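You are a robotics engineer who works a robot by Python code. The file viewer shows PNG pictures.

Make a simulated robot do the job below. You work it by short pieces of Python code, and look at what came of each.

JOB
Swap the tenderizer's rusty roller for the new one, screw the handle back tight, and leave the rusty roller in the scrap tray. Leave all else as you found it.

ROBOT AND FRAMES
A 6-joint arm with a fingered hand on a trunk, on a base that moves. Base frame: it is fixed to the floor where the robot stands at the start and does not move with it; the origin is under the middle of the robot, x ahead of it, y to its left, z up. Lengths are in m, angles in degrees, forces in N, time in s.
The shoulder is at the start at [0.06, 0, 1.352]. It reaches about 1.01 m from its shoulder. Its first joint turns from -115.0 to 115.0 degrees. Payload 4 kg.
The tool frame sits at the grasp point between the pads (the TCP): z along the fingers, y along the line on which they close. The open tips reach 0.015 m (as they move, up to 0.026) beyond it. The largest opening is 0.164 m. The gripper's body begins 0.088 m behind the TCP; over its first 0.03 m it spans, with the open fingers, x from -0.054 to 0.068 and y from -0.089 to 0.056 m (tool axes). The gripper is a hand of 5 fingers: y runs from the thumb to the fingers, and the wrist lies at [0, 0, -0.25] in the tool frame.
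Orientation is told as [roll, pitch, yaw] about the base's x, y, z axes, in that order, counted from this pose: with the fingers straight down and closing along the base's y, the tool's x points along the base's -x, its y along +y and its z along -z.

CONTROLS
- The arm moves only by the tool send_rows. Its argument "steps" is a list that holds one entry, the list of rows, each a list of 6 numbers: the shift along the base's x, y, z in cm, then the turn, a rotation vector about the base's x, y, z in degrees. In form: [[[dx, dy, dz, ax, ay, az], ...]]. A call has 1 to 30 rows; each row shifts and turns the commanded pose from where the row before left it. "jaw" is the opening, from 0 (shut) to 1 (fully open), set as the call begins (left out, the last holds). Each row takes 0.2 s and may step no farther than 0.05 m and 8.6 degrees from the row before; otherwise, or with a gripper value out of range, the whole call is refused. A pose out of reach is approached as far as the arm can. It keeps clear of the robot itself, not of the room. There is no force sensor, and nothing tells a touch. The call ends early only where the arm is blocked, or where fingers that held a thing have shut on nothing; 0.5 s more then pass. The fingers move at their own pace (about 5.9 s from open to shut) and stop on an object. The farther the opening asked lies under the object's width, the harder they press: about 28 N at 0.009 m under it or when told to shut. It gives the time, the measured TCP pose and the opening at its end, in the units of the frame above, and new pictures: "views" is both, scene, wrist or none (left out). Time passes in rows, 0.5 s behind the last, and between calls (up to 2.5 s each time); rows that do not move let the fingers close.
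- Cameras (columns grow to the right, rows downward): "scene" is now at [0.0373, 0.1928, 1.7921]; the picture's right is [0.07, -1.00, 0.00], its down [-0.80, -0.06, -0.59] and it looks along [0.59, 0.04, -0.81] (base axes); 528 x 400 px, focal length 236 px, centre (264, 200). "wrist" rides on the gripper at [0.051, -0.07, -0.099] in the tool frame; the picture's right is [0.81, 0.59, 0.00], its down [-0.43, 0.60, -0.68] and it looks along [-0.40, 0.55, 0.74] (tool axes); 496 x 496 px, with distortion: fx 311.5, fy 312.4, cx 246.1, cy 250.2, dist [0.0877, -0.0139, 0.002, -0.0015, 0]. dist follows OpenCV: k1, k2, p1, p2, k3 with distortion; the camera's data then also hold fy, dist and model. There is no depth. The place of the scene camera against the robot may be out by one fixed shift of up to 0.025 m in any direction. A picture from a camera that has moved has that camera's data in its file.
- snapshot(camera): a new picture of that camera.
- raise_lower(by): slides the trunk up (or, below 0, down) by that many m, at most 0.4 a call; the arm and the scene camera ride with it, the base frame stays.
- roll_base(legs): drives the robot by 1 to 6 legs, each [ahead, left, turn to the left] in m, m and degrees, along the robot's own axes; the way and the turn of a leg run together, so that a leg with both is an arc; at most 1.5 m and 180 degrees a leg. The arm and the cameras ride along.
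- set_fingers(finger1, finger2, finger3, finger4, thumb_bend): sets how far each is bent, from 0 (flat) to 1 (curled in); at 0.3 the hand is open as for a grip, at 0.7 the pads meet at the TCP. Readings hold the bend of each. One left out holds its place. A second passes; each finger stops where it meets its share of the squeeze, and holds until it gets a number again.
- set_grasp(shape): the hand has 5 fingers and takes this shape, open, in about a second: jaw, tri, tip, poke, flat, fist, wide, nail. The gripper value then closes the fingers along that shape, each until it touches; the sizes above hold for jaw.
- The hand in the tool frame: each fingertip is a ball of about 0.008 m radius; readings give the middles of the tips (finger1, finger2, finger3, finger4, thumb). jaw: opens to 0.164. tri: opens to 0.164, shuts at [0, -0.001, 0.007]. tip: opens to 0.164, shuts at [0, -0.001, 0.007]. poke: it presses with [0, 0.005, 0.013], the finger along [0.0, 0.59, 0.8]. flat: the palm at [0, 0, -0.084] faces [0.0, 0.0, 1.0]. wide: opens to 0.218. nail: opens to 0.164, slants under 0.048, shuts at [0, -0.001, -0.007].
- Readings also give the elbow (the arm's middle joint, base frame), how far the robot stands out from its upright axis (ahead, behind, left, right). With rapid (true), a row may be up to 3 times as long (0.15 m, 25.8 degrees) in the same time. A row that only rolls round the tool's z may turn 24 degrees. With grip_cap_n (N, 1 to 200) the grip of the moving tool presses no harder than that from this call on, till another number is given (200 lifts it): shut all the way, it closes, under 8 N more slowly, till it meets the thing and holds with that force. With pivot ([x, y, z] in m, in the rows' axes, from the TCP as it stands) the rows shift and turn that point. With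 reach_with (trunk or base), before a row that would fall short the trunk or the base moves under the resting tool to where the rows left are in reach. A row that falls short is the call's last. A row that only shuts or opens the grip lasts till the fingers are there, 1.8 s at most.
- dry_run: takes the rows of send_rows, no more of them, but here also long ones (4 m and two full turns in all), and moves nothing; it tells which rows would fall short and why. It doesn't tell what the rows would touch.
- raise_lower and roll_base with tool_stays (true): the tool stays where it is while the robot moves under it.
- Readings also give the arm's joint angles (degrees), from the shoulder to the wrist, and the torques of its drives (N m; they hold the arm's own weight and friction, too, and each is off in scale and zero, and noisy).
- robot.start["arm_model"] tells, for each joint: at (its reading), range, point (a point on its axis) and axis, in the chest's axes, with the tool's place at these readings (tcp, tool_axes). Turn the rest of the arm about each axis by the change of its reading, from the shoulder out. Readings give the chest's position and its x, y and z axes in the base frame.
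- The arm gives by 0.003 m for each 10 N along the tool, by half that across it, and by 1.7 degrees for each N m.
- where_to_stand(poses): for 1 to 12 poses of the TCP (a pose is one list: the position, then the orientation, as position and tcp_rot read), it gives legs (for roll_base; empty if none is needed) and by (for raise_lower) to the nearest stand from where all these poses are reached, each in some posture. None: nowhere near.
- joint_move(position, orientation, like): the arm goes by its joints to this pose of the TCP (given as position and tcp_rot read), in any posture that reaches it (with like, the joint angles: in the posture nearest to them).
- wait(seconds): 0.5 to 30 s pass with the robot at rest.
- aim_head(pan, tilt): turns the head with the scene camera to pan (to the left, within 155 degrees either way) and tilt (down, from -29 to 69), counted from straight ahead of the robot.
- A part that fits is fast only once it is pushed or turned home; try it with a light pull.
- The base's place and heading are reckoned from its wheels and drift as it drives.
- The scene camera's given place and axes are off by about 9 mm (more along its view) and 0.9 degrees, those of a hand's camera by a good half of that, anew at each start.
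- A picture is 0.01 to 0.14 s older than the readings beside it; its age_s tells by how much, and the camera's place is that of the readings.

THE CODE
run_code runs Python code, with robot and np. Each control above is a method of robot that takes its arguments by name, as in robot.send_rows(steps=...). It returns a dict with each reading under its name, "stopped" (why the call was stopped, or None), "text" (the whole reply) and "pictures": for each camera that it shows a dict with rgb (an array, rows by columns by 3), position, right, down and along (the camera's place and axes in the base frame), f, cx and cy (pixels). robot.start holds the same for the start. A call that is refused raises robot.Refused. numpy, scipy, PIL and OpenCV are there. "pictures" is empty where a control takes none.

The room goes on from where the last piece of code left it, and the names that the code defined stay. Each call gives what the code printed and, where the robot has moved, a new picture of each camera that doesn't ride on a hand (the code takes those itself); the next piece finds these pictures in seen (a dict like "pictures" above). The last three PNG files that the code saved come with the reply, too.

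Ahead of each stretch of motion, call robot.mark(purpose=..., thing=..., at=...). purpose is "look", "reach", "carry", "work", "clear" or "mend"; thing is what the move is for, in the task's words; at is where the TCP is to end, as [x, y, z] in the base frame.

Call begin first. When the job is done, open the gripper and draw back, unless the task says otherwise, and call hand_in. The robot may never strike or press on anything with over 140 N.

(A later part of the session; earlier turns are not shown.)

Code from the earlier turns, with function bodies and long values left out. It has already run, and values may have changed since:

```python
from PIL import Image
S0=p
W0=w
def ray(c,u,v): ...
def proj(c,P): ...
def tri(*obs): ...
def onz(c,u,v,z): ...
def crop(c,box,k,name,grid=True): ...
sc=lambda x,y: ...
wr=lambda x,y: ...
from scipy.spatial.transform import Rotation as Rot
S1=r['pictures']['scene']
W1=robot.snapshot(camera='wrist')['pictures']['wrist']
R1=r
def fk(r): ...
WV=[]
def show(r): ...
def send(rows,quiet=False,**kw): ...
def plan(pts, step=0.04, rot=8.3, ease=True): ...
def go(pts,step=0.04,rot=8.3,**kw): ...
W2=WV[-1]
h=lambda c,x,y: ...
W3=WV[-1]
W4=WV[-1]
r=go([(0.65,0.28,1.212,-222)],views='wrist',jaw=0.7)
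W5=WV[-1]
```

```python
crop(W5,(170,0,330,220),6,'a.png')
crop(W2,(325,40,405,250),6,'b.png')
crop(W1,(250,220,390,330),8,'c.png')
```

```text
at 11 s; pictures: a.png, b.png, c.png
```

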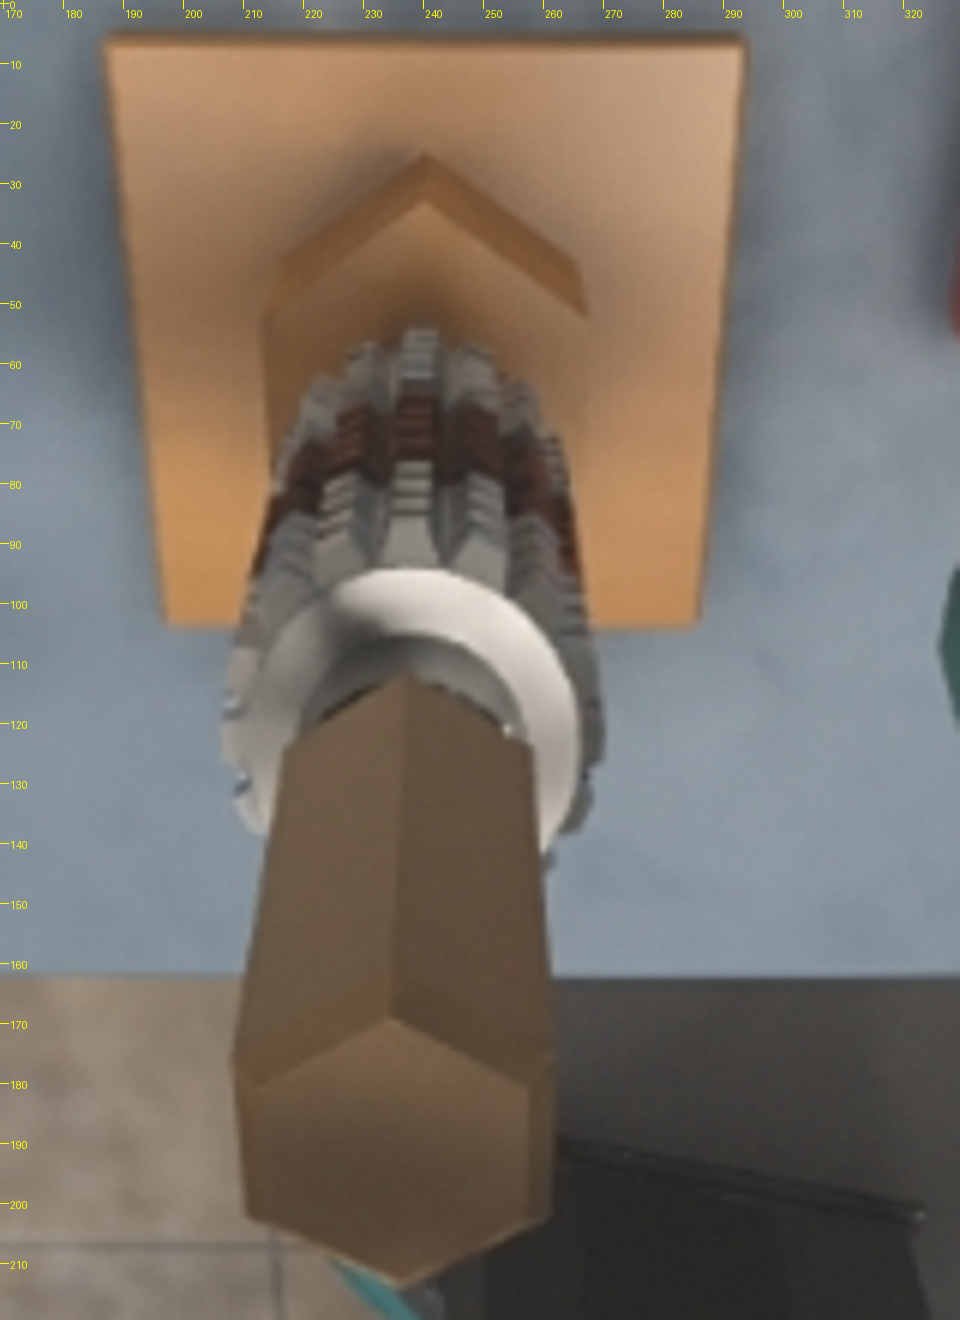

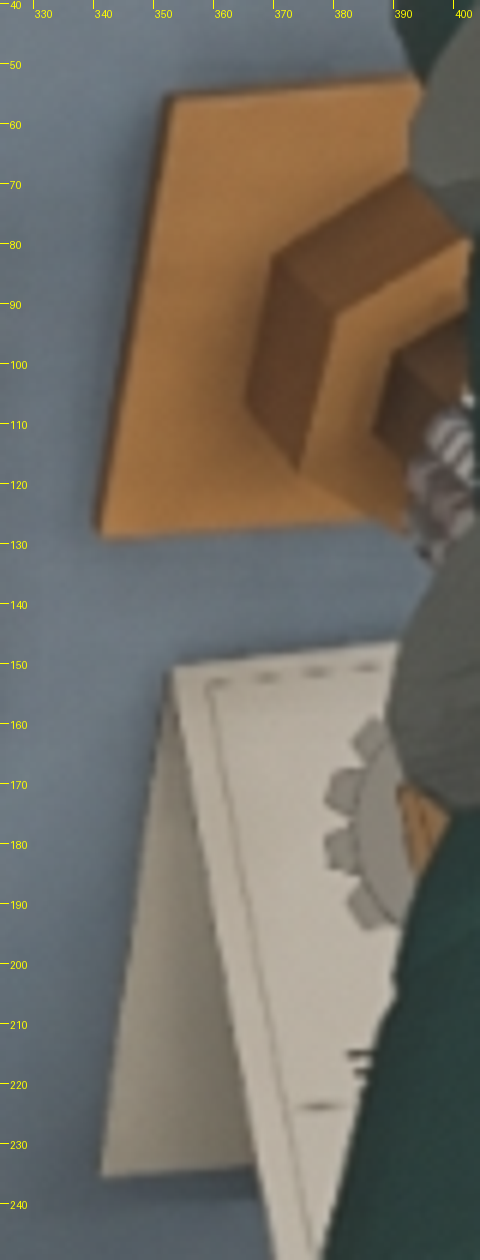

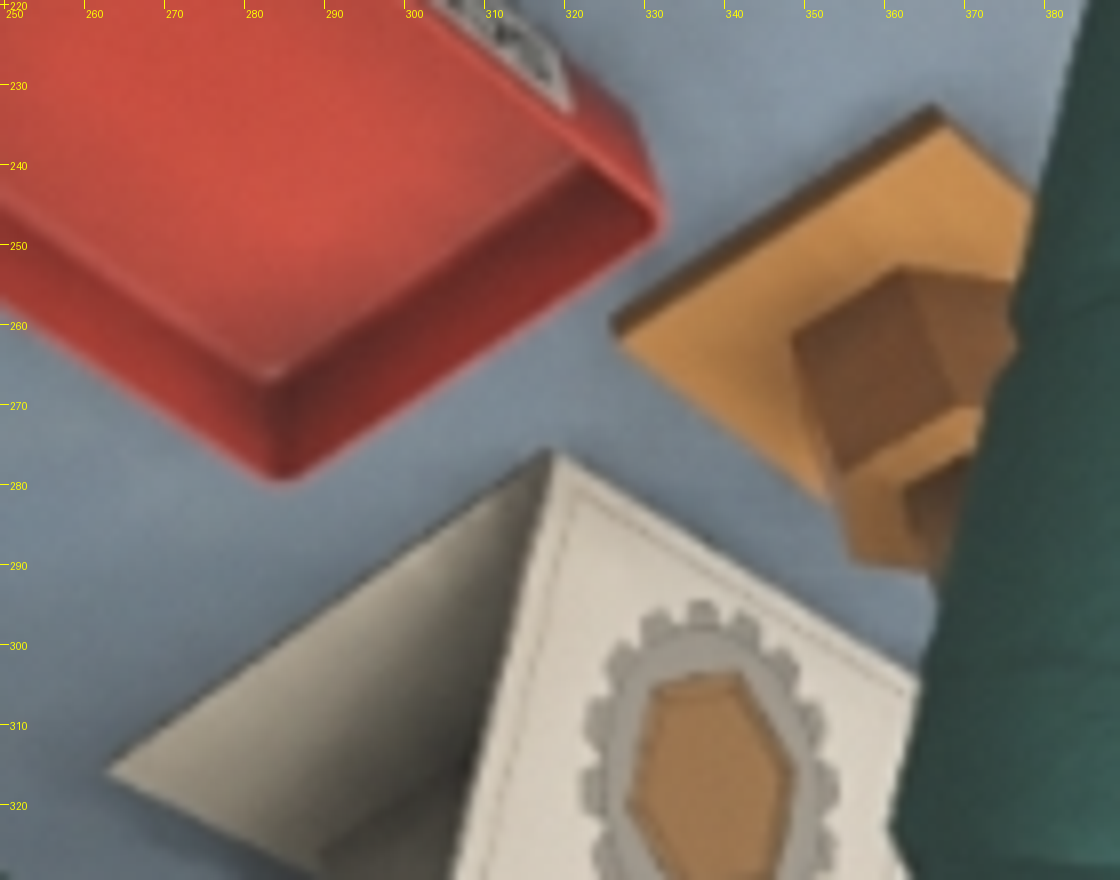

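```python
from scipy.optimize import least_squares
R0=np.diag([-1.,1,-1])
def Rtool(rpy): return Rot.from_euler('xyz',rpy,degrees=True).as_matrix()@R0
W0['r']={k:v for k,v in robot.start.items() if k!='pictures'};W1['r']={k:v for k,v in R1.items() if k!='pictures'}
W1['cmd']=dict(p=np.array([0.626,-0.171,1.2375]),yaw=0)
views=[W0,W1,W2,W3,W4,W5]
def camR(c): return np.c_[c['right'],c['down'],c['along']]
Ms=[(Rtool(c['r']['tcp_rot']).T@(c['position']-np.array(c['r']['position'])),Rtool(c['r']['tcp_rot']).T@camR(c)) for c in views]
for m in Ms: print(m[0].round(4),m[1][:,2].round(4))
Mt=np.mean([m[0] for m in Ms],0);MR=Rot.from_matrix([m[1] for m in Ms]).mean().as_matrix()
for c in views: 
    P,T,_=fk(c['r']);print(c['r']['position'],P.round(4),c.get('cmd',{}).get('p'),c['r']['tcp_rot'],Rot.from_matrix(T@R0).as_euler('xyz',degrees=True).round(2))
def toolpose(c):
    r=c['r'];P,T,_=fk(r)
    p=np.array(r['position'])
    p=(p+P+c['cmd']['p'])/3 if 'cmd' in c else (p+P)/2
    return p,Rot.from_matrix([Rtool(r['tcp_rot']),T]).mean().as_matrix()
def mk(c,cal,dp=np.zeros(6),pose=None):
    p,R=pose if pose is not None else toolpose(c)
    p=p+dp[:3];R=Rot.from_rotvec(dp[3:]).as_matrix()@R
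    Rc=R@Rot.from_rotvec(cal[3:6]).as_matrix()@MR
    d=dict(c);d.update(position=p+R@(Mt+cal[:3]),right=Rc[:,0],down=Rc[:,1],along=Rc[:,2]);return d
def cp(o,k): return lambda x,y:(o[0]+x/k-.5,o[1]+y/k-.5)
c0=cp((255,255),7);c1=cp((250,220),8);c2=cp((325,40),6);c3=cp((200,0),8);c4=cp((170,0),6);c5=c4;f2=cp((0,0),2)
OBS={'FR':{0:c0(305,80),1:c1(943,124),2:c2(175,101),3:c3(83,507),5:c5(698,628)},
'FL':{0:c0(546,256),4:c4(54,259),5:c5(167,628)},
'BR':{0:c0(78,238),1:c1(618,342),2:c2(102,537),4:c4(776,368),5:c5(743,46)},
'card':{0:c0(54,322),1:c1(557,452),2:c2(173,667),3:c3(870,585),4:c4(862,66)},
'cardb':{0:f2(433,670),1:c1(104,772),2:c2(101,1177)},
'roller':{0:f2(272,460),1:f2(400,378),2:f2(305,315.5),3:f2(467.5,501.5)},
'tFR':{0:f2(332,200),1:f2(503,52),3:f2(267,487),4:f2(670,546)},
'tBR':{2:f2(328,587)},
}
del OBS['tBR']
HEX={3:[c3(*q) for q in [(484,620),(658,682),(686,870),(547,990),(384,945),(350,768)]],
4:[c4(*q) for q in [(349,868),(491,912),(521,1044),(246,962)]],
5:[c5(*q) for q in [(390,1018),(528,1088),(528,1222),(399,1288),(254,1088)]]}
SIL={2:[(483,604),(453,635),(513,635)],3:[(225,485),(262,523),(251,497)],1:[(736,489),(697,525),(708,499)],4:[(298,205)],0:[(654,212)]}
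ang=np.radians([-18,54,126,198,270]);tips5=np.c_[0.0652*np.cos(ang),0.0652*np.sin(ang),np.full(5,0.0072)]
names=list(OBS);TP=[toolpose(c) for c in views]
def res(x,usef=True):
    cal=x[:6];dp=x[6:42].reshape(6,6);pts=x[42:42+3*len(names)].reshape(-1,3);hx=x[-6:-1];rb=x[-1]
    C=[mk(c,cal,dp[i],TP[i]) for i,c in enumerate(views)]
    e=[cal[:3]/0.004,cal[3:]/np.radians(.5)]
    for i in range(6): e+=[dp[i,:3]/(0.003 if i==0 else 0.0006),dp[i,3:]/np.radians(.2 if i==0 else .08)]
    for n,P in zip(names,pts):
        for i,uv in OBS[n].items(): e.append((proj(C[i],P)[0]-uv)/0.5)
    a=hx[4]+np.arange(6)*np.pi/3;H=hx[:3]+hx[3]*np.c_[np.cos(a),np.sin(a),0*a]
    for i,L in HEX.items():
        U=proj(C[i],H)
        for uv in L:
            d=U-uv;e.append(d[np.argmin((d**2).sum(1))]/0.5)
    ct=mk(W5,cal,pose=(np.zeros(3),np.eye(3)))
    for j,L in SIL.items():
        for q in L:
            o,d=ray(ct,*f2(*q));e.append([(np.linalg.norm(np.cross(tips5[j]-o,d))-rb)/(0.0004 if usef else 1)])
    return np.concatenate(e)
x0=np.r_[np.zeros(42),np.concatenate([tri(*[(views[i],*uv) for i,uv in OBS[n].items()])[0] for n in names]),0.643,0.281,1.168,0.0135,0.2,0.008]
for usef in (False,True):
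    so=least_squares(res,x0,args=(usef,),x_scale=0.001,loss='soft_l1');x=so.x
    sd=np.sqrt(np.diag(np.linalg.pinv(so.jac.T@so.jac)))
    print('cost',so.cost,len(so.fun),'cal',x[:3].round(4),np.degrees(x[3:6]).round(2),sd[:3].round(4))
    for n,P in zip(names,x[42:-6].reshape(-1,3)): print(n,P.round(4))
    print('hex',x[-6:].round(4),sd[-6:].round(4))
CAL=x[:6].copy();DP=x[6:42].reshape(6,6).copy()
```

```text
[ 0.0508 -0.0696 -0.0999] [-0.3995  0.546   0.7364]
[ 0.0517 -0.0696 -0.1   ] [-0.3989  0.5468  0.7361]
[ 0.0516 -0.0707 -0.0993] [-0.3966  0.5501  0.735 ]
[ 0.0504 -0.0693 -0.0998] [-0.3987  0.5464  0.7366]
[ 0.0493 -0.0694 -0.0984] [-0.3976  0.5483  0.7357]
[ 0.0513 -0.0693 -0.0994] [-0.3965  0.55    0.7351]
[0.4749, -0.1709, 1.2377] [ 0.4737 -0.17    1.2387] None [0.0, 0.1, 0.0] [ 0.04  0.1  -0.01]
[0.6272, -0.1713, 1.2369] [ 0.6237 -0.171   1.2398] [ 0.626  -0.171   1.2375] [0.0, 0.2, -0.1] [-0.04  0.14 -0.04]
[0.621, 0.0595, 1.28] [0.6196 0.0601 1.2821] [0.62 0.06 1.28] [-0.2, 0.1, -44.9] [ -0.05   0.09 -44.85]
[0.6428, 0.2555, 1.2751] [0.6417 0.2545 1.2753] [0.645 0.255 1.275] [0.1, 0.1, -115.5] [ 1.0000e-02  5.0000e-02 -1.1545e+02]
[0.6498, 0.2806, 1.2365] [0.6481 0.2802 1.2361] [0.65  0.28  1.235] [0.2, 0.0, -175.4] [ 2.4000e-01  7.0000e-02 -1.7529e+02]
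[0.6495, 0.2806, 1.2128] [0.6483 0.2799 1.2122] [0.65  0.28  1.212] [0.1, 0.1, 137.9] [7.00e-02 4.00e-02 1.38e+02]
cost 11.174451770405813 141 cal [ 0.004  -0.0007 -0.    ] [ 0.33  0.12 -0.07] [0.0011 0.0016 0.004 ]
FR [0.6091 0.2136 0.8623]
FL [0.5845 0.33   0.864 ]
BR [0.7056 0.2347 0.8627]
card [0.7404 0.2705 0.8571]
cardb [0.9272 0.3217 0.8542]
roller [ 0.7916 -0.0676  0.8889]
tFR [ 0.6026 -0.1864  0.8486]
hex [0.6448 0.282  1.1618 0.0142 0.208  0.0107] [6.000e-04 6.000e-04 4.500e-03 2.000e-04 8.000e-03 3.015e-01]
cost 13.846731031017562 141 cal [ 0.0025  0.0014 -0.0036] [ 0.54  0.23 -0.16] [0.0005 0.0007 0.0007]
FR [0.6089 0.2133 0.8655]
FL [0.584  0.3294 0.8669]
BR [0.7053 0.2344 0.8656]
card [0.74   0.2702 0.8598]
cardb [0.9264 0.3216 0.8562]
roller [ 0.7916 -0.067   0.8921]
tFR [ 0.6033 -0.1859  0.851 ]
hex [0.6448 0.2815 1.1679 0.014  0.2104 0.0087] [0.0004 0.0006 0.0011 0.0001 0.0074 0.0003]
at 11 s; pictures: none, as the robot has not moved
```

```python
AX=np.array([0.6448,0.2817])
C=[mk(c,CAL,DP[i],TP[i]) for i,c in enumerate(views)]
def cyl(c,uv,rad,ax=None):
    ax=AX if ax is None else ax
    o,d=ray(c,*uv);m=o[:2]-ax;a=d[:2]@d[:2];b=m@d[:2];cc=m@m-rad**2
    disc=b*b-a*cc
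    t=(-b-np.sqrt(max(disc,0)))/a
    return (o+t*d).round(4)
def side(c,uv,ax=None):
    ax=AX if ax is None else ax
    o,d=ray(c,*uv);n=np.array([-d[1],d[0]]);n/=np.linalg.norm(n);return round(float((o[:2]-ax)@n),4)
print('radii W5',side(C[5],c5(222,740)),side(C[5],c5(605,740)),side(C[5],c5(243,740)),side(C[5],c5(581,740)),'handle',side(C[5],c5(231,1055)),side(C[5],c5(556,1055)))
print('radii W0',side(C[0],c0(294,670)),side(C[0],c0(472,650)))
print('roller top',cyl(C[5],c5(412,569),0.0215),cyl(C[0],c0(415,822),0.0215))
print('ferrule bottom',cyl(C[0],c0(415,836),0.014),'top',cyl(C[0],c0(424,907),0.014), 'wood bottom',cyl(C[5],c5(408,670),0.016))
print('rust top',cyl(C[0],c0(392,690),0.023),'rust bottom',cyl(C[0],c0(372,562),0.023),'low bottom',cyl(C[0],c0(355,450),0.022))
print('socket top',cyl(C[0],c0(335,345),0.015))
for nm,q in dict(a=(415,208),b=(636,202),c=(622,368),d=(430,375)).items(): print(nm,onz(C[2],*f2(*q),0.888))
print(tri(h(C[1],571,560),h(C[2],620,366),h(C[3],623,283)))
print('new roller dia',np.linalg.norm(onz(C[1],*f2(373,378),0.892)-onz(C[1],*f2(429,378),0.892)))
crop(W2,(130,125,180,180),16,'a.png');crop(W1,(175,155,225,210),16,'b.png')
```

```text
radii W5 -0.0233 0.0244 -0.0209 0.0215 handle -0.0158 0.0155
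radii W0 -0.0245 0.0244
roller top [0.6659 0.2858 1.0727] [0.6353 0.2624 1.0714]
ferrule bottom [0.6388 0.2691 1.0712] top [0.6395 0.2687 1.0888] wood bottom [0.6605 0.2849 1.09  ]
rust top [0.6347 0.261  1.0368] rust bottom [0.6342 0.2613 0.9989] low bottom [0.634  0.2625 0.9615]
socket top [0.6372 0.2688 0.9182]
a [0.6948 0.0156 0.888 ]
b [0.6645 0.1762 0.888 ]
c [0.7974 0.2077 0.888 ]
d [0.8323 0.0392 0.888 ]
(array([0.7914, 0.202 , 0.8945]), [0.0013, 0.0014, 0.0007])
new roller dia 0.04573182699171334
at 11 s; pictures: a.png, b.png
```

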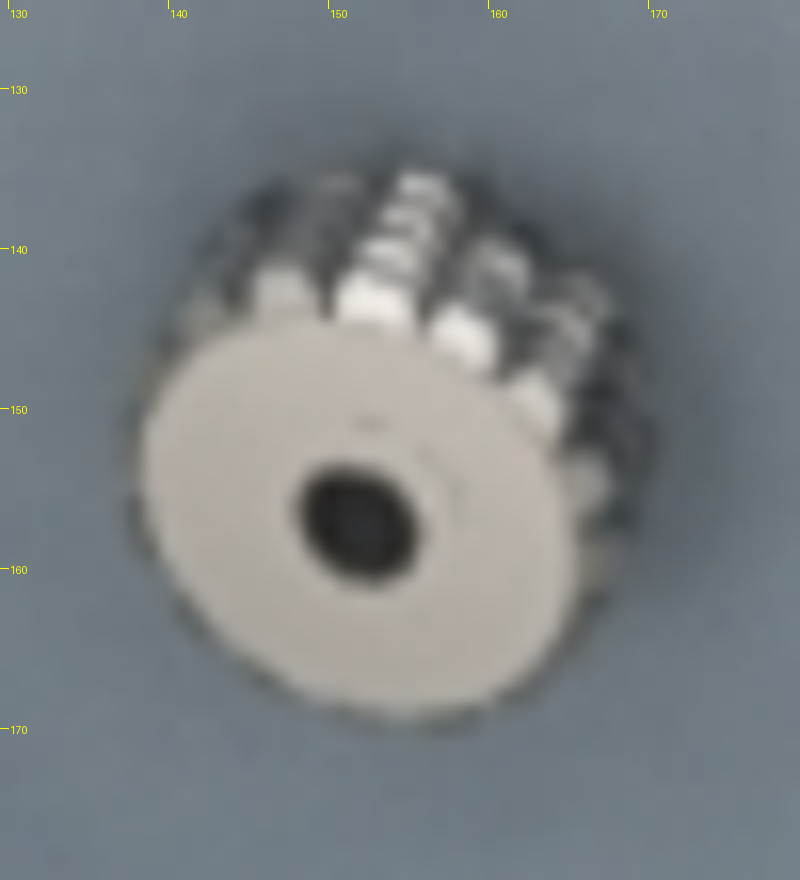

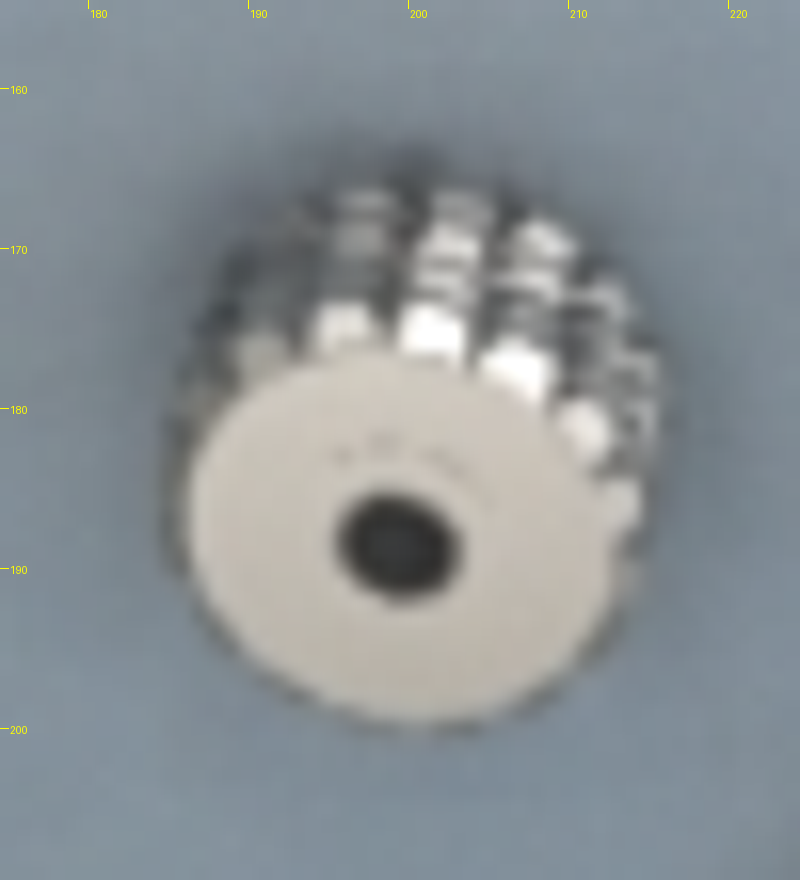

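```python
AXC=np.array([0.6455,0.2816])
robot.mark(purpose='reach',thing='tenderizer handle',at=[*AXC,1.125])
r=go([(*AXC,1.185,-224),(*AXC,1.125,-226)],step=0.012,views='wrist',jaw=0.3);W6=WV[-1]
def overlay(c,circles,box=(0,0,496,496),k=2,name='a.png',cam=None):
    from PIL import ImageDraw
    im=crop(c,box,k,name);d=ImageDraw.Draw(im);cam=cam or mk(c,CAL)
    a=np.linspace(0,2*np.pi,48,endpoint=False)
    for (x,y,z,rad) in circles:
        U=proj(cam,np.c_[x+rad*np.cos(a),y+rad*np.sin(a),z+0*a])
        for u,v in U:
            X,Y=(u-box[0]+.5)*k,(v-box[1]+.5)*k;d.ellipse([X-1,Y-1,X+1,Y+1],fill='lime')
    im.save(name)
CT=mk(W5,CAL,pose=(np.zeros(3),np.eye(3)))
overlay(W6,[(0,0,1.125-1.167,0.014),(0,0,1.125-1.072,0.0215),(0,0,1.125-1.089,0.016)],cam=CT)
print(r['fingertips'])
```

```text
t 13.5 pos [0.6453, 0.28, 1.1252] rot [0.1, 0.0, 134.1] w 0.0491 stopped None
  cmd [0.6455 0.2816 1.125 ] -226.0 q [-32.9, 29.3, 0.0, 106.7, 0.0, 44.0, 168.6] tau [0.06, -20.67, -1.23, -8.49, -0.04, -0.13, -0.03] chest [0.152, 0.0019, 1.3509]
[[0.0303, -0.0103, 0.0061], [0.0187, 0.0268, 0.0065], [-0.0183, 0.0266, 0.0072], [-0.0297, -0.0101, 0.0068], [-0.0007, -0.0317, 0.0073]]
at 14 s; pictures: scene, a.png
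```

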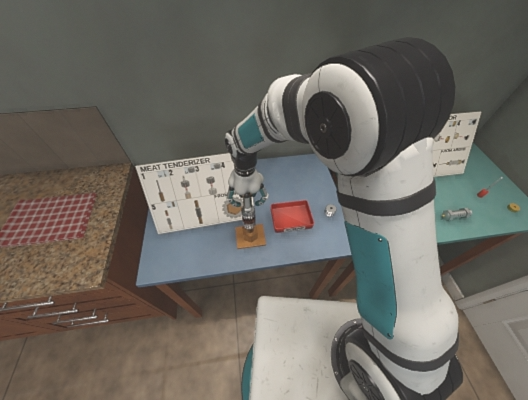

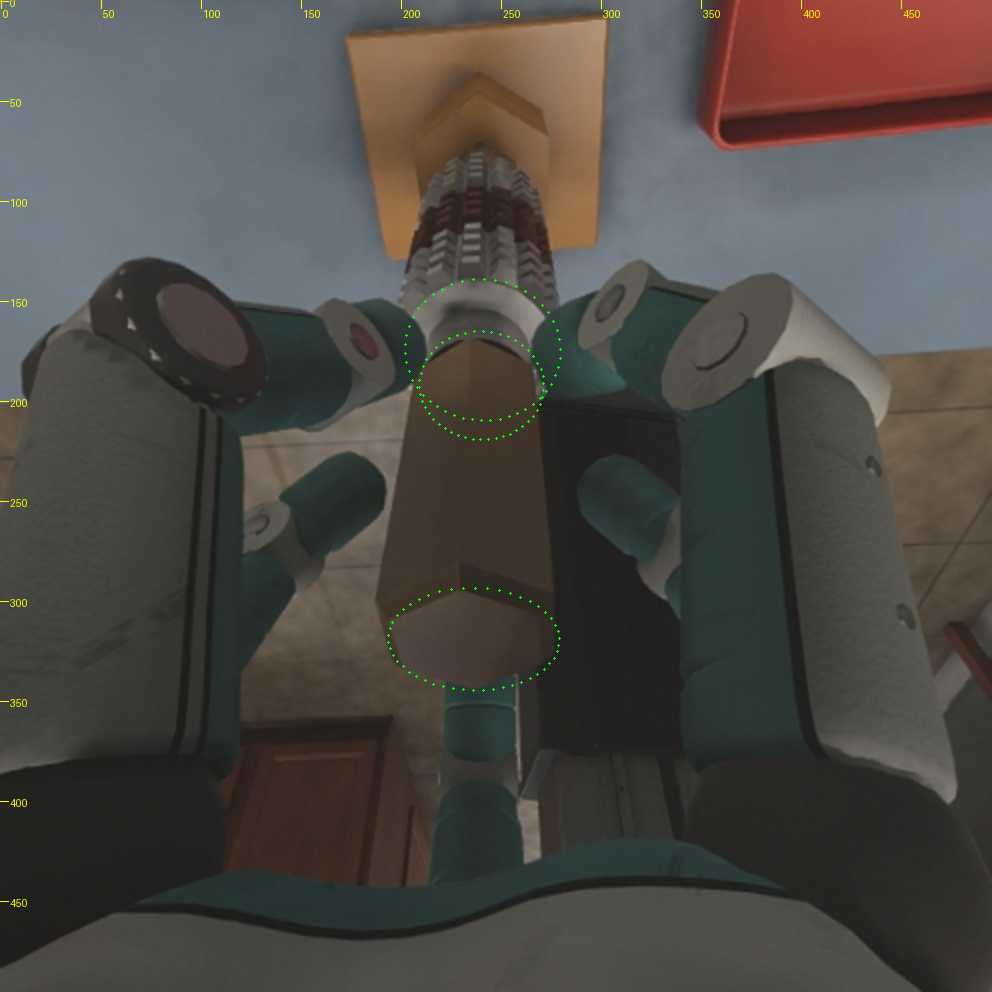

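```python
AXC=np.array([0.6450,0.2828])
r=send([[-0.05,0.12,0,0,0,0]]+[[0]*6]*4,jaw=0.0,views='wrist');W7=WV[-1]
print(r['fingertips'],r['bend'])
overlay(W7,[(0,0,1.125-1.167,0.014),(0,0,1.125-1.072,0.0215),(0,0,1.125-1.089,0.016)],cam=CT)
```

```text
t 15.4 pos [0.6439, 0.2814, 1.1245] rot [0.1, 0.0, 134.1] w 0.0256 stopped None
  cmd [0.645  0.2828 1.125 ] -226.0 q [-33.1, 29.4, 0.0, 106.7, 0.0, 43.9, 168.8] tau [-0.14, -23.66, -0.93, -9.79, -0.1, 0.09, -0.06] chest [0.1523, 0.0021, 1.3509]
[[0.0187, -0.0059, 0.0059], [0.0128, 0.0164, 0.0059], [-0.0133, 0.0159, 0.0059], [-0.0182, -0.0066, 0.0055], [0.0, -0.0187, 0.0063]] [0.65, 0.64, 0.64, 0.65, 0.64]
at 15 s; pictures: scene, a.png
```

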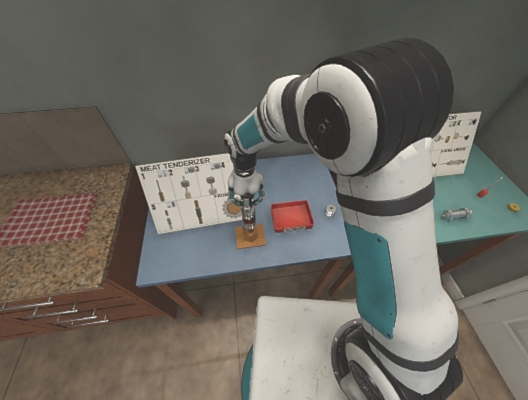

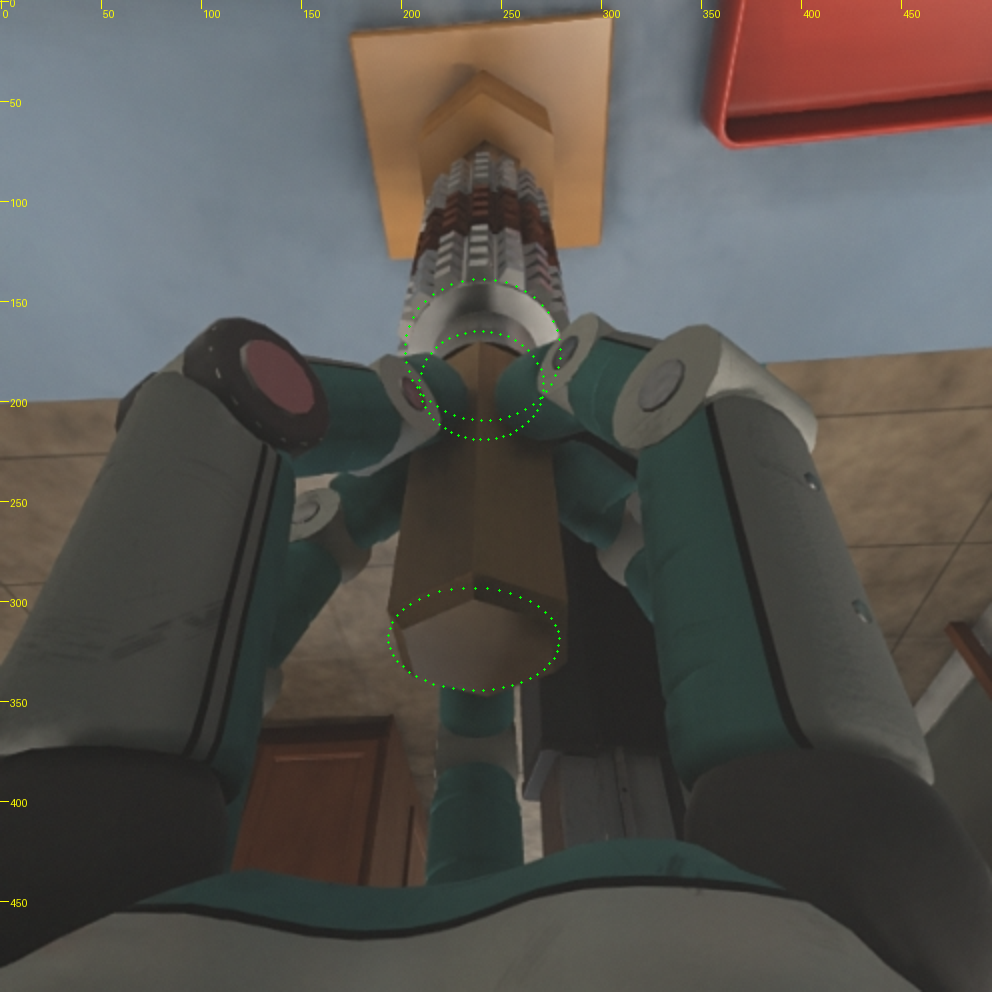

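```python
robot.mark(purpose='work',thing='tenderizer handle',at=[*AXC,1.127])
r=send([[0,0,0,0,0,a] for a in (4,6,8,8,8,8,8)],views='wrist');W8=WV[-1]
print(r['fingertips'],r['bend'])
HC=[(0,0,1.125-1.167,0.014),(0,0,1.125-1.072,0.0215),(0,0,1.125-1.089,0.016)]
overlay(W8,HC,cam=CT)
PT={n:P for n,P in zip(names,x[42:-6].reshape(-1,3))};PT['BL']=PT['FL']+PT['BR']-PT['FR']
print({n:(proj(mk(W8,CAL),PT[n])[0]*2+1).round() for n in ('FL','FR','BL','BR')})
```

```text
t 17.3 pos [0.6436, 0.2816, 1.1249] rot [-0.2, 0.0, -176.2] w 0.0253 stopped None
  cmd [0.645  0.2828 1.125 ] -176.0 q [-33.1, 29.2, 0.0, 107.0, 0.3, 43.6, 118.9] tau [-0.43, -25.03, -1.26, -11.03, 0.02, 0.07, -0.03] chest [0.1523, 0.0028, 1.3526]
[[0.0184, -0.0069, 0.0061], [0.0153, 0.0158, 0.0062], [-0.0116, 0.0184, 0.0063], [-0.0182, -0.0034, 0.0052], [-0.0002, -0.0178, 0.0059]] [0.65, 0.63, 0.64, 0.65, 0.64]
{'FL': array([339., 134.]), 'FR': array([502., 301.]), 'BL': array([477., -59.]), 'BR': array([639., 172.])}
at 17 s; pictures: scene, a.png
```

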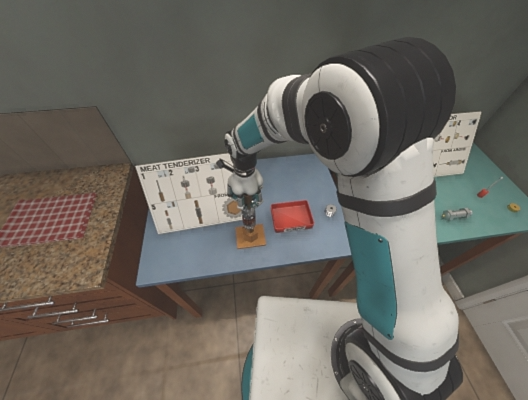

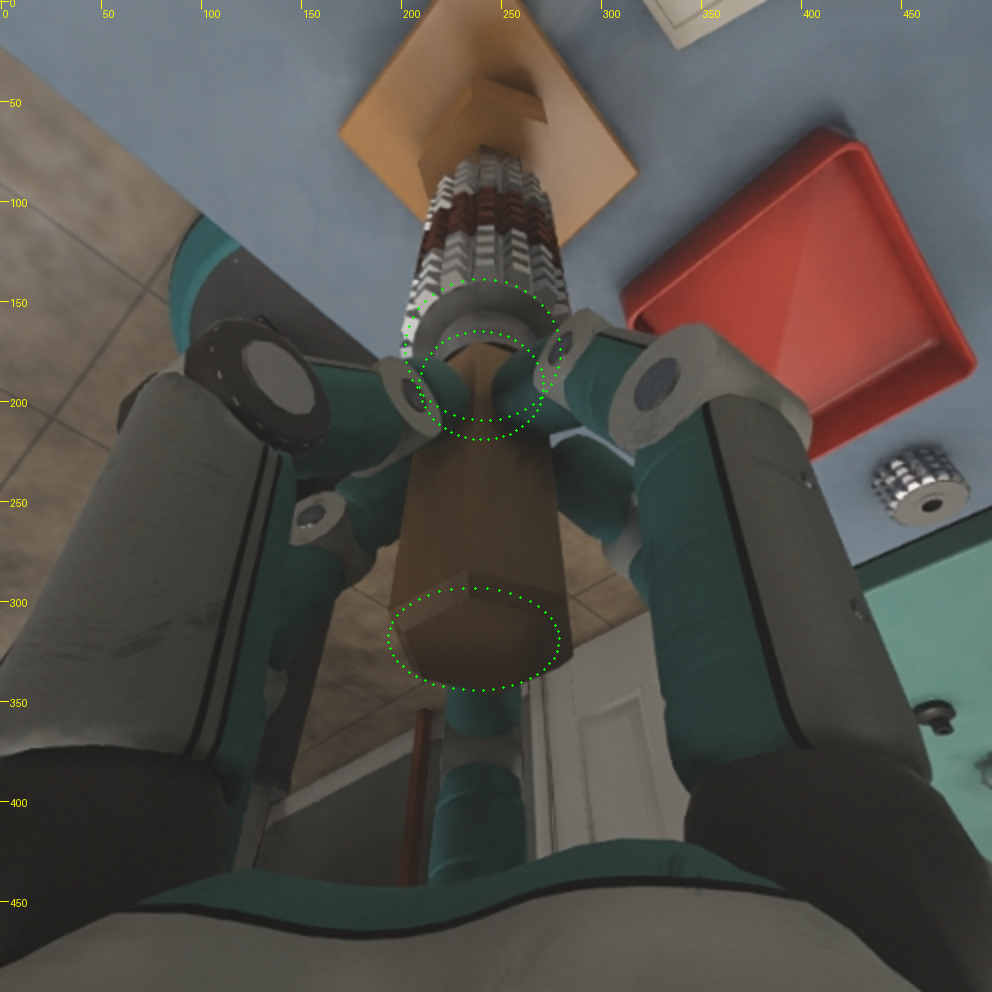

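```python
def spin(total,dz=0,mx=20,**kw):
    n=int(np.ceil(abs(total)/mx));w=np.r_[.5,np.ones(n-1),.5];w/=w.sum()
    return send([[0,0,dz*100*a,0,0,total*a] for a in w],**kw)
r=spin(144,views='wrist');W9=WV[-1];overlay(W9,HC,cam=CT,name='a.png')
print(r['fingertips'])
if not r['stopped']:
    r=spin(142,views='wrist');W10=WV[-1];overlay(W10,HC,cam=CT,name='b.png')
    print(r['fingertips'])
```

```text
t 19.5 pos [0.6432, 0.2834, 1.1246] rot [0.0, 0.1, -32.1] w 0.0257 stopped None
  cmd [0.645  0.2828 1.125 ] -32.0 q [-33.1, 29.2, 0.0, 106.9, 0.2, 43.8, -24.9] tau [-0.47, -23.91, -1.33, -9.17, 0.11, 0.0, -0.05] chest [0.1521, 0.0026, 1.3526]
[[0.0185, -0.0054, 0.006], [0.0133, 0.017, 0.0065], [-0.0126, 0.0173, 0.0061], [-0.0178, -0.0059, 0.0059], [-0.0002, -0.0178, 0.0059]]
t 21.7 pos [0.6436, 0.2831, 1.125] rot [0.1, 0.3, 110.1] w 0.0249 stopped None
  cmd [0.645  0.2828 1.125 ] 110.0 q [-33.2, 29.3, 0.0, 106.7, -0.3, 44.0, -166.8] tau [-0.31, -22.41, -1.12, -8.98, 0.09, -0.16, 0.0] chest [0.1519, 0.0026, 1.3526]
[[0.0185, -0.0054, 0.006], [0.0131, 0.018, 0.0065], [-0.0126, 0.0173, 0.0061], [-0.0178, -0.0059, 0.0059], [-0.0002, -0.0178, 0.0059]]
at 22 s; pictures: scene, a.png, b.png
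```

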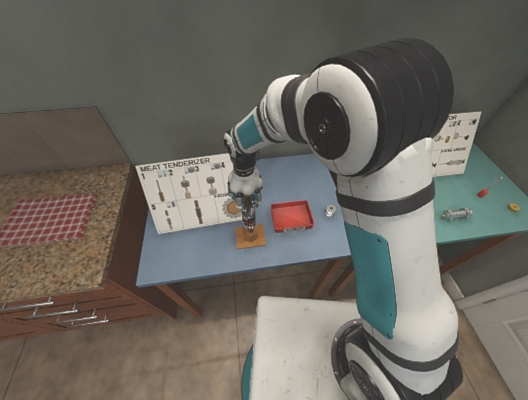

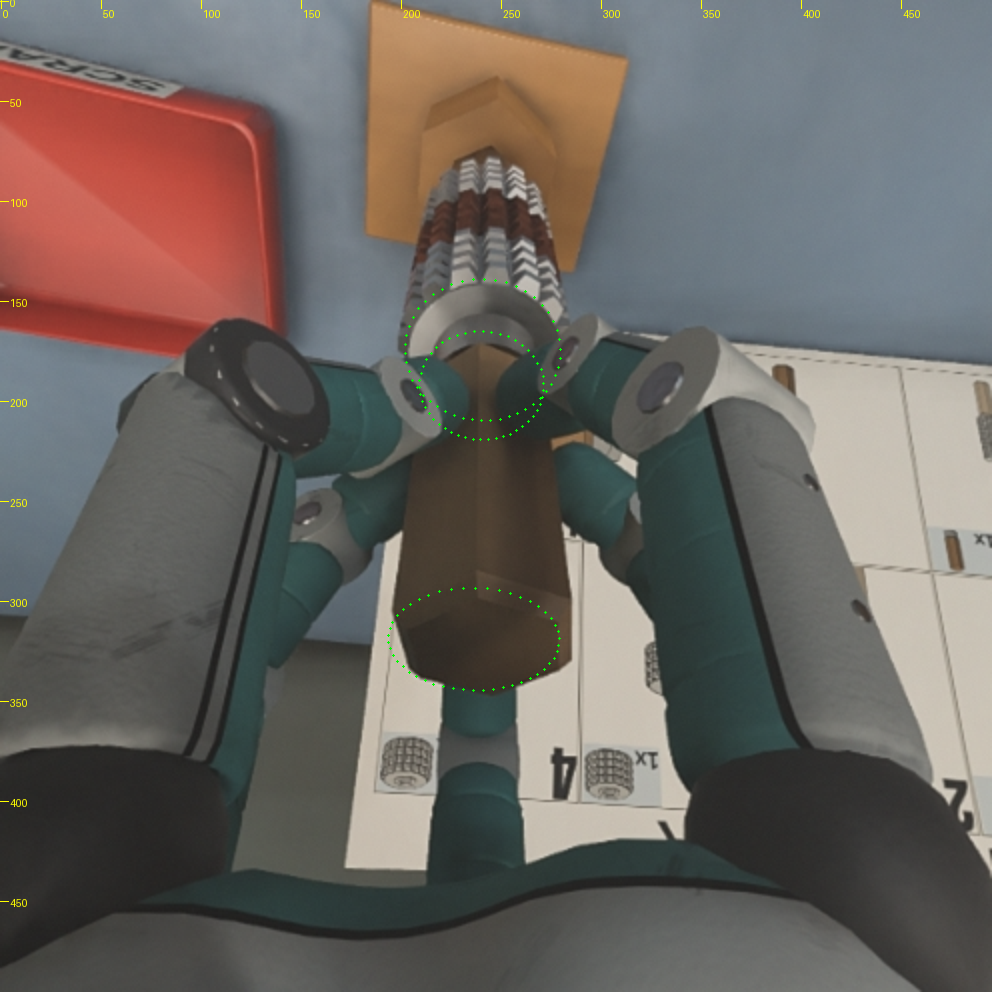

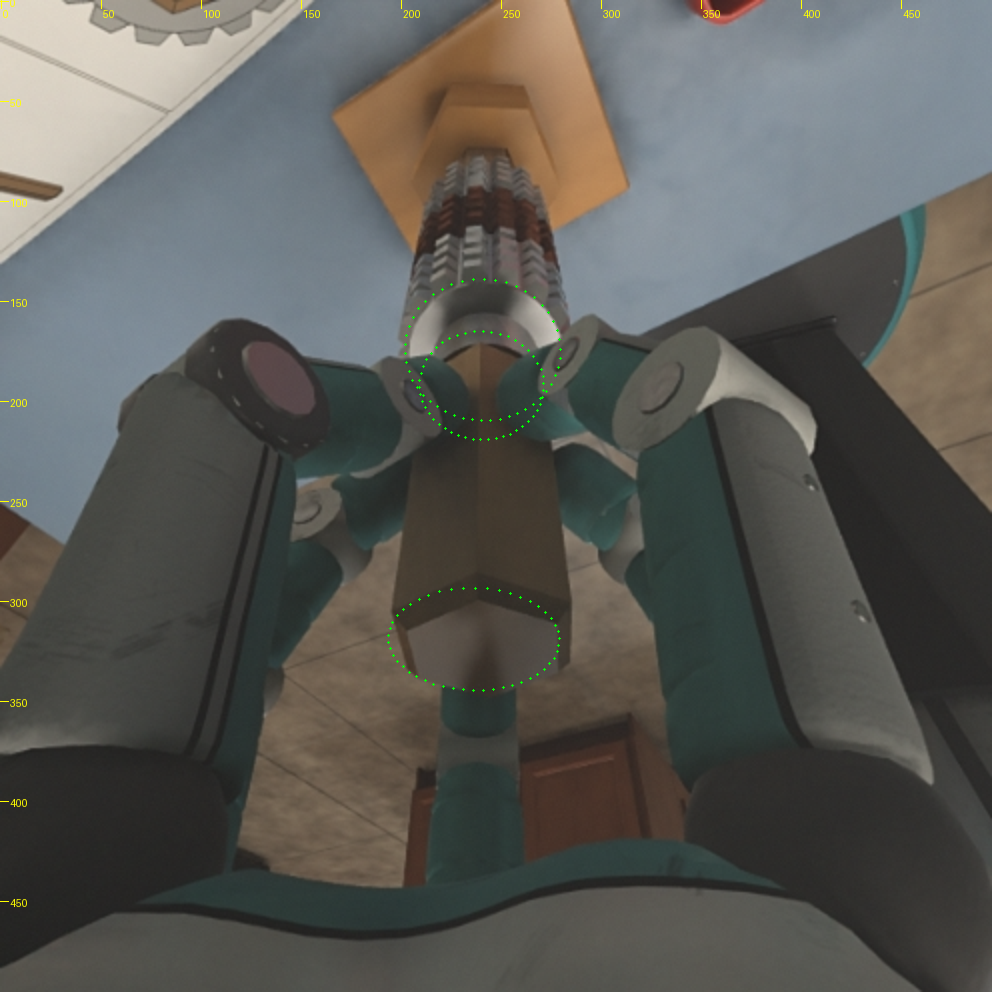

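```python
r=send([[0,0,0.2,0,0,0]]*2,views='wrist');W11=WV[-1]
def pair(cs,box,k,name):
    ims=[crop(c,box,k,'/tmp/t.png') for c in cs]
    im=Image.new('RGB',(sum(i.width for i in ims),ims[0].height))
    for j,i in enumerate(ims): im.paste(i,(j*i.width,0))
    im.save(name)
pair([W7,W10,W11],(195,35,290,215),5,'a.png')
print(r['fingertips'])
```

```text
t 22.6 pos [0.6442, 0.2831, 1.1278] rot [0.0, 0.2, 109.9] w 0.0252 stopped None
  cmd [0.645  0.2828 1.129 ] 110.0 q [-33.1, 28.9, 0.0, 106.9, -0.2, 44.1, -166.7] tau [-0.29, -25.57, -1.29, -10.86, -0.06, 0.05, 0.04] chest [0.1524, 0.0029, 1.3525]
[[0.0185, -0.0054, 0.006], [0.0131, 0.018, 0.0065], [-0.0126, 0.0173, 0.0061], [-0.0178, -0.0059, 0.0059], [-0.0002, -0.0178, 0.0059]]
at 23 s; pictures: scene, t.png, a.png
```

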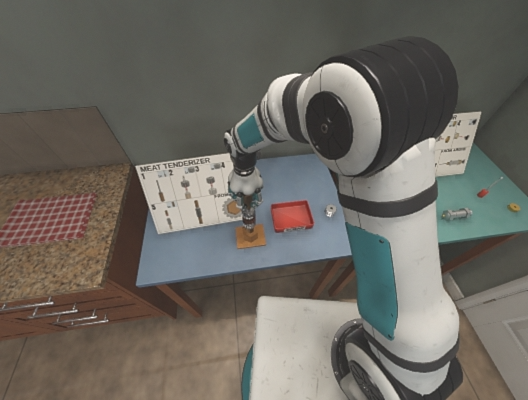

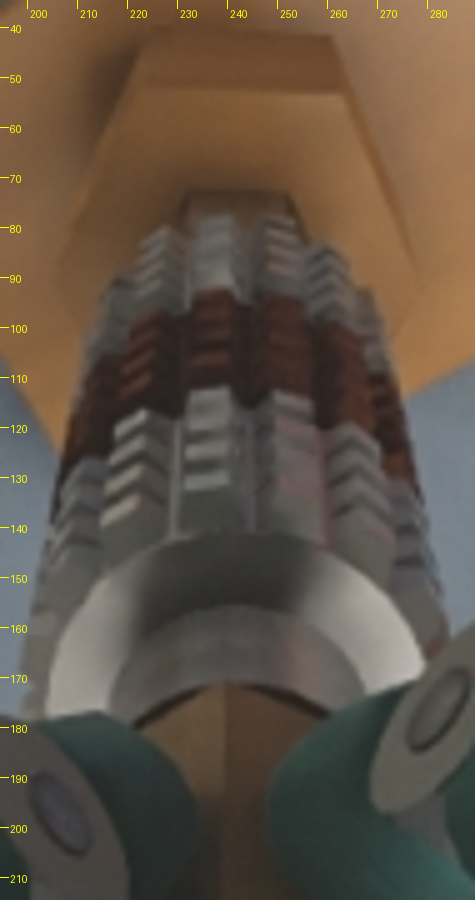

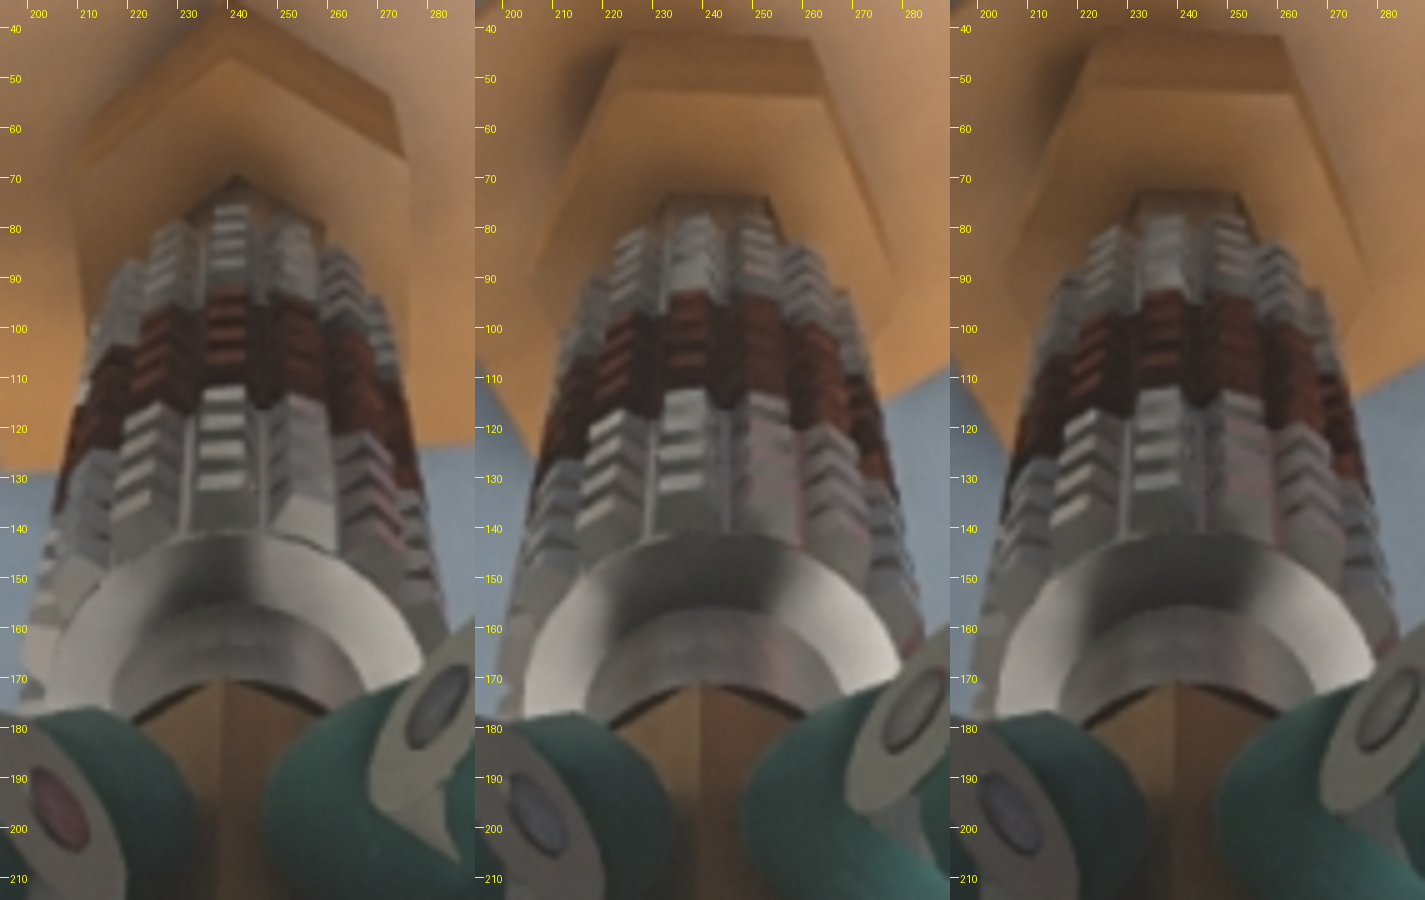

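```python
def crop(c,box,k,name=None,grid=True):
    from PIL import ImageDraw
    im=Image.fromarray(c['rgb']).crop(box).resize(((box[2]-box[0])*k,(box[3]-box[1])*k),Image.BICUBIC)
    d=ImageDraw.Draw(im)
    if grid:
        st=10 if (box[2]-box[0])<200 else 20 if (box[2]-box[0])<350 else 50
        for u in range(-(-box[0]//st)*st,box[2],st):
            x=(u-box[0]+.5)*k; d.line([x,0,x,8],fill='yellow'); d.text((x+2,8),str(u),fill='yellow')
        for v in range(-(-box[1]//st)*st,box[3],st):
            y=(v-box[1]+.5)*k; d.line([0,y,8,y],fill='yellow'); d.text((10,y-4),str(v),fill='yellow')
    if name: im.save(name)
    return im
Z=[0]*6
r=send([[0,0,-0.2,0,0,0]]*2)
r=send([Z],jaw=0.28,views='wrist');W12=WV[-1]
assert r['width']>0.040
r=spin(-336,mx=23.5,views='wrist');W13=WV[-1]
r=send([Z],jaw=0.0,views='wrist');W14=WV[-1];print(r['fingertips'])
assert r['width']<0.032
r=spin(336,dz=0.001,views='wrist');W15=WV[-1];print(r['fingertips'])
pair([W6,W13,W14,W15],(195,35,290,215),4,'a.png')
overlay(W15,HC,cam=CT,name='b.png')
```

```text
t 23.5 pos [0.6439, 0.2822, 1.1262] rot [0.0, 0.2, 110.0] w 0.0252 stopped None
  cmd [0.645  0.2828 1.125 ] 110.0 q [-33.2, 29.3, 0.0, 106.8, -0.2, 43.9, -166.7] tau [-0.22, -22.74, -1.17, -9.04, -0.04, -0.05, -0.05] chest [0.1518, 0.0026, 1.3527]
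t 25.4 pos [0.6447, 0.2818, 1.1268] rot [0.0, 0.2, 110.0] w 0.0446 stopped None
  cmd [0.645  0.2828 1.125 ] 110.0 q [-33.2, 29.3, 0.0, 106.6, -0.2, 44.1, -166.7] tau [0.03, -20.38, -0.61, -8.24, -0.05, 0.02, -0.11] chest [0.1532, 0.002, 1.3509]
t 29.0 pos [0.6444, 0.2815, 1.1257] rot [0.0, -0.2, 133.7] w 0.0446 stopped None
  cmd [0.645  0.2828 1.125 ] -226.0 q [-33.0, 29.2, 0.0, 106.7, 0.4, 44.0, 168.8] tau [-0.19, -21.41, -1.67, -7.75, -0.1, -0.14, -0.14] chest [0.1532, 0.002, 1.3509]
t 31.0 pos [0.6432, 0.2836, 1.1255] rot [0.0, -0.2, 134.2] w 0.0255 stopped None
  cmd [0.645  0.2828 1.125 ] -226.0 q [-33.0, 29.2, 0.0, 106.9, 0.4, 43.8, 168.5] tau [0.41, -23.47, -0.6, -10.01, -0.06, 0.24, -0.04] chest [0.1536, 0.0022, 1.3509]
[[0.0197, -0.0046, 0.0062], [0.0119, 0.0172, 0.0065], [-0.0114, 0.0154, 0.006], [-0.0191, -0.0053, 0.0061], [0.0003, -0.0202, 0.0057]]
t 35.8 pos [0.6446, 0.2814, 1.1266] rot [-0.2, 0.1, 109.8] w 0.0259 stopped None
  cmd [0.645  0.2828 1.126 ] 110.0 q [-33.0, 28.9, 0.0, 107.1, 0.0, 43.7, -166.8] tau [0.17, -24.97, -1.09, -9.8, -0.09, 0.37, -0.07] chest [0.1546, 0.0026, 1.3523]
[[0.0199, -0.0064, 0.0061], [0.0122, 0.0164, 0.0063], [-0.0114, 0.0154, 0.006], [-0.0193, -0.006, 0.0057], [0.0, -0.0219, 0.0065]]
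at 36 s; pictures: scene, t.png, a.png, b.png
```

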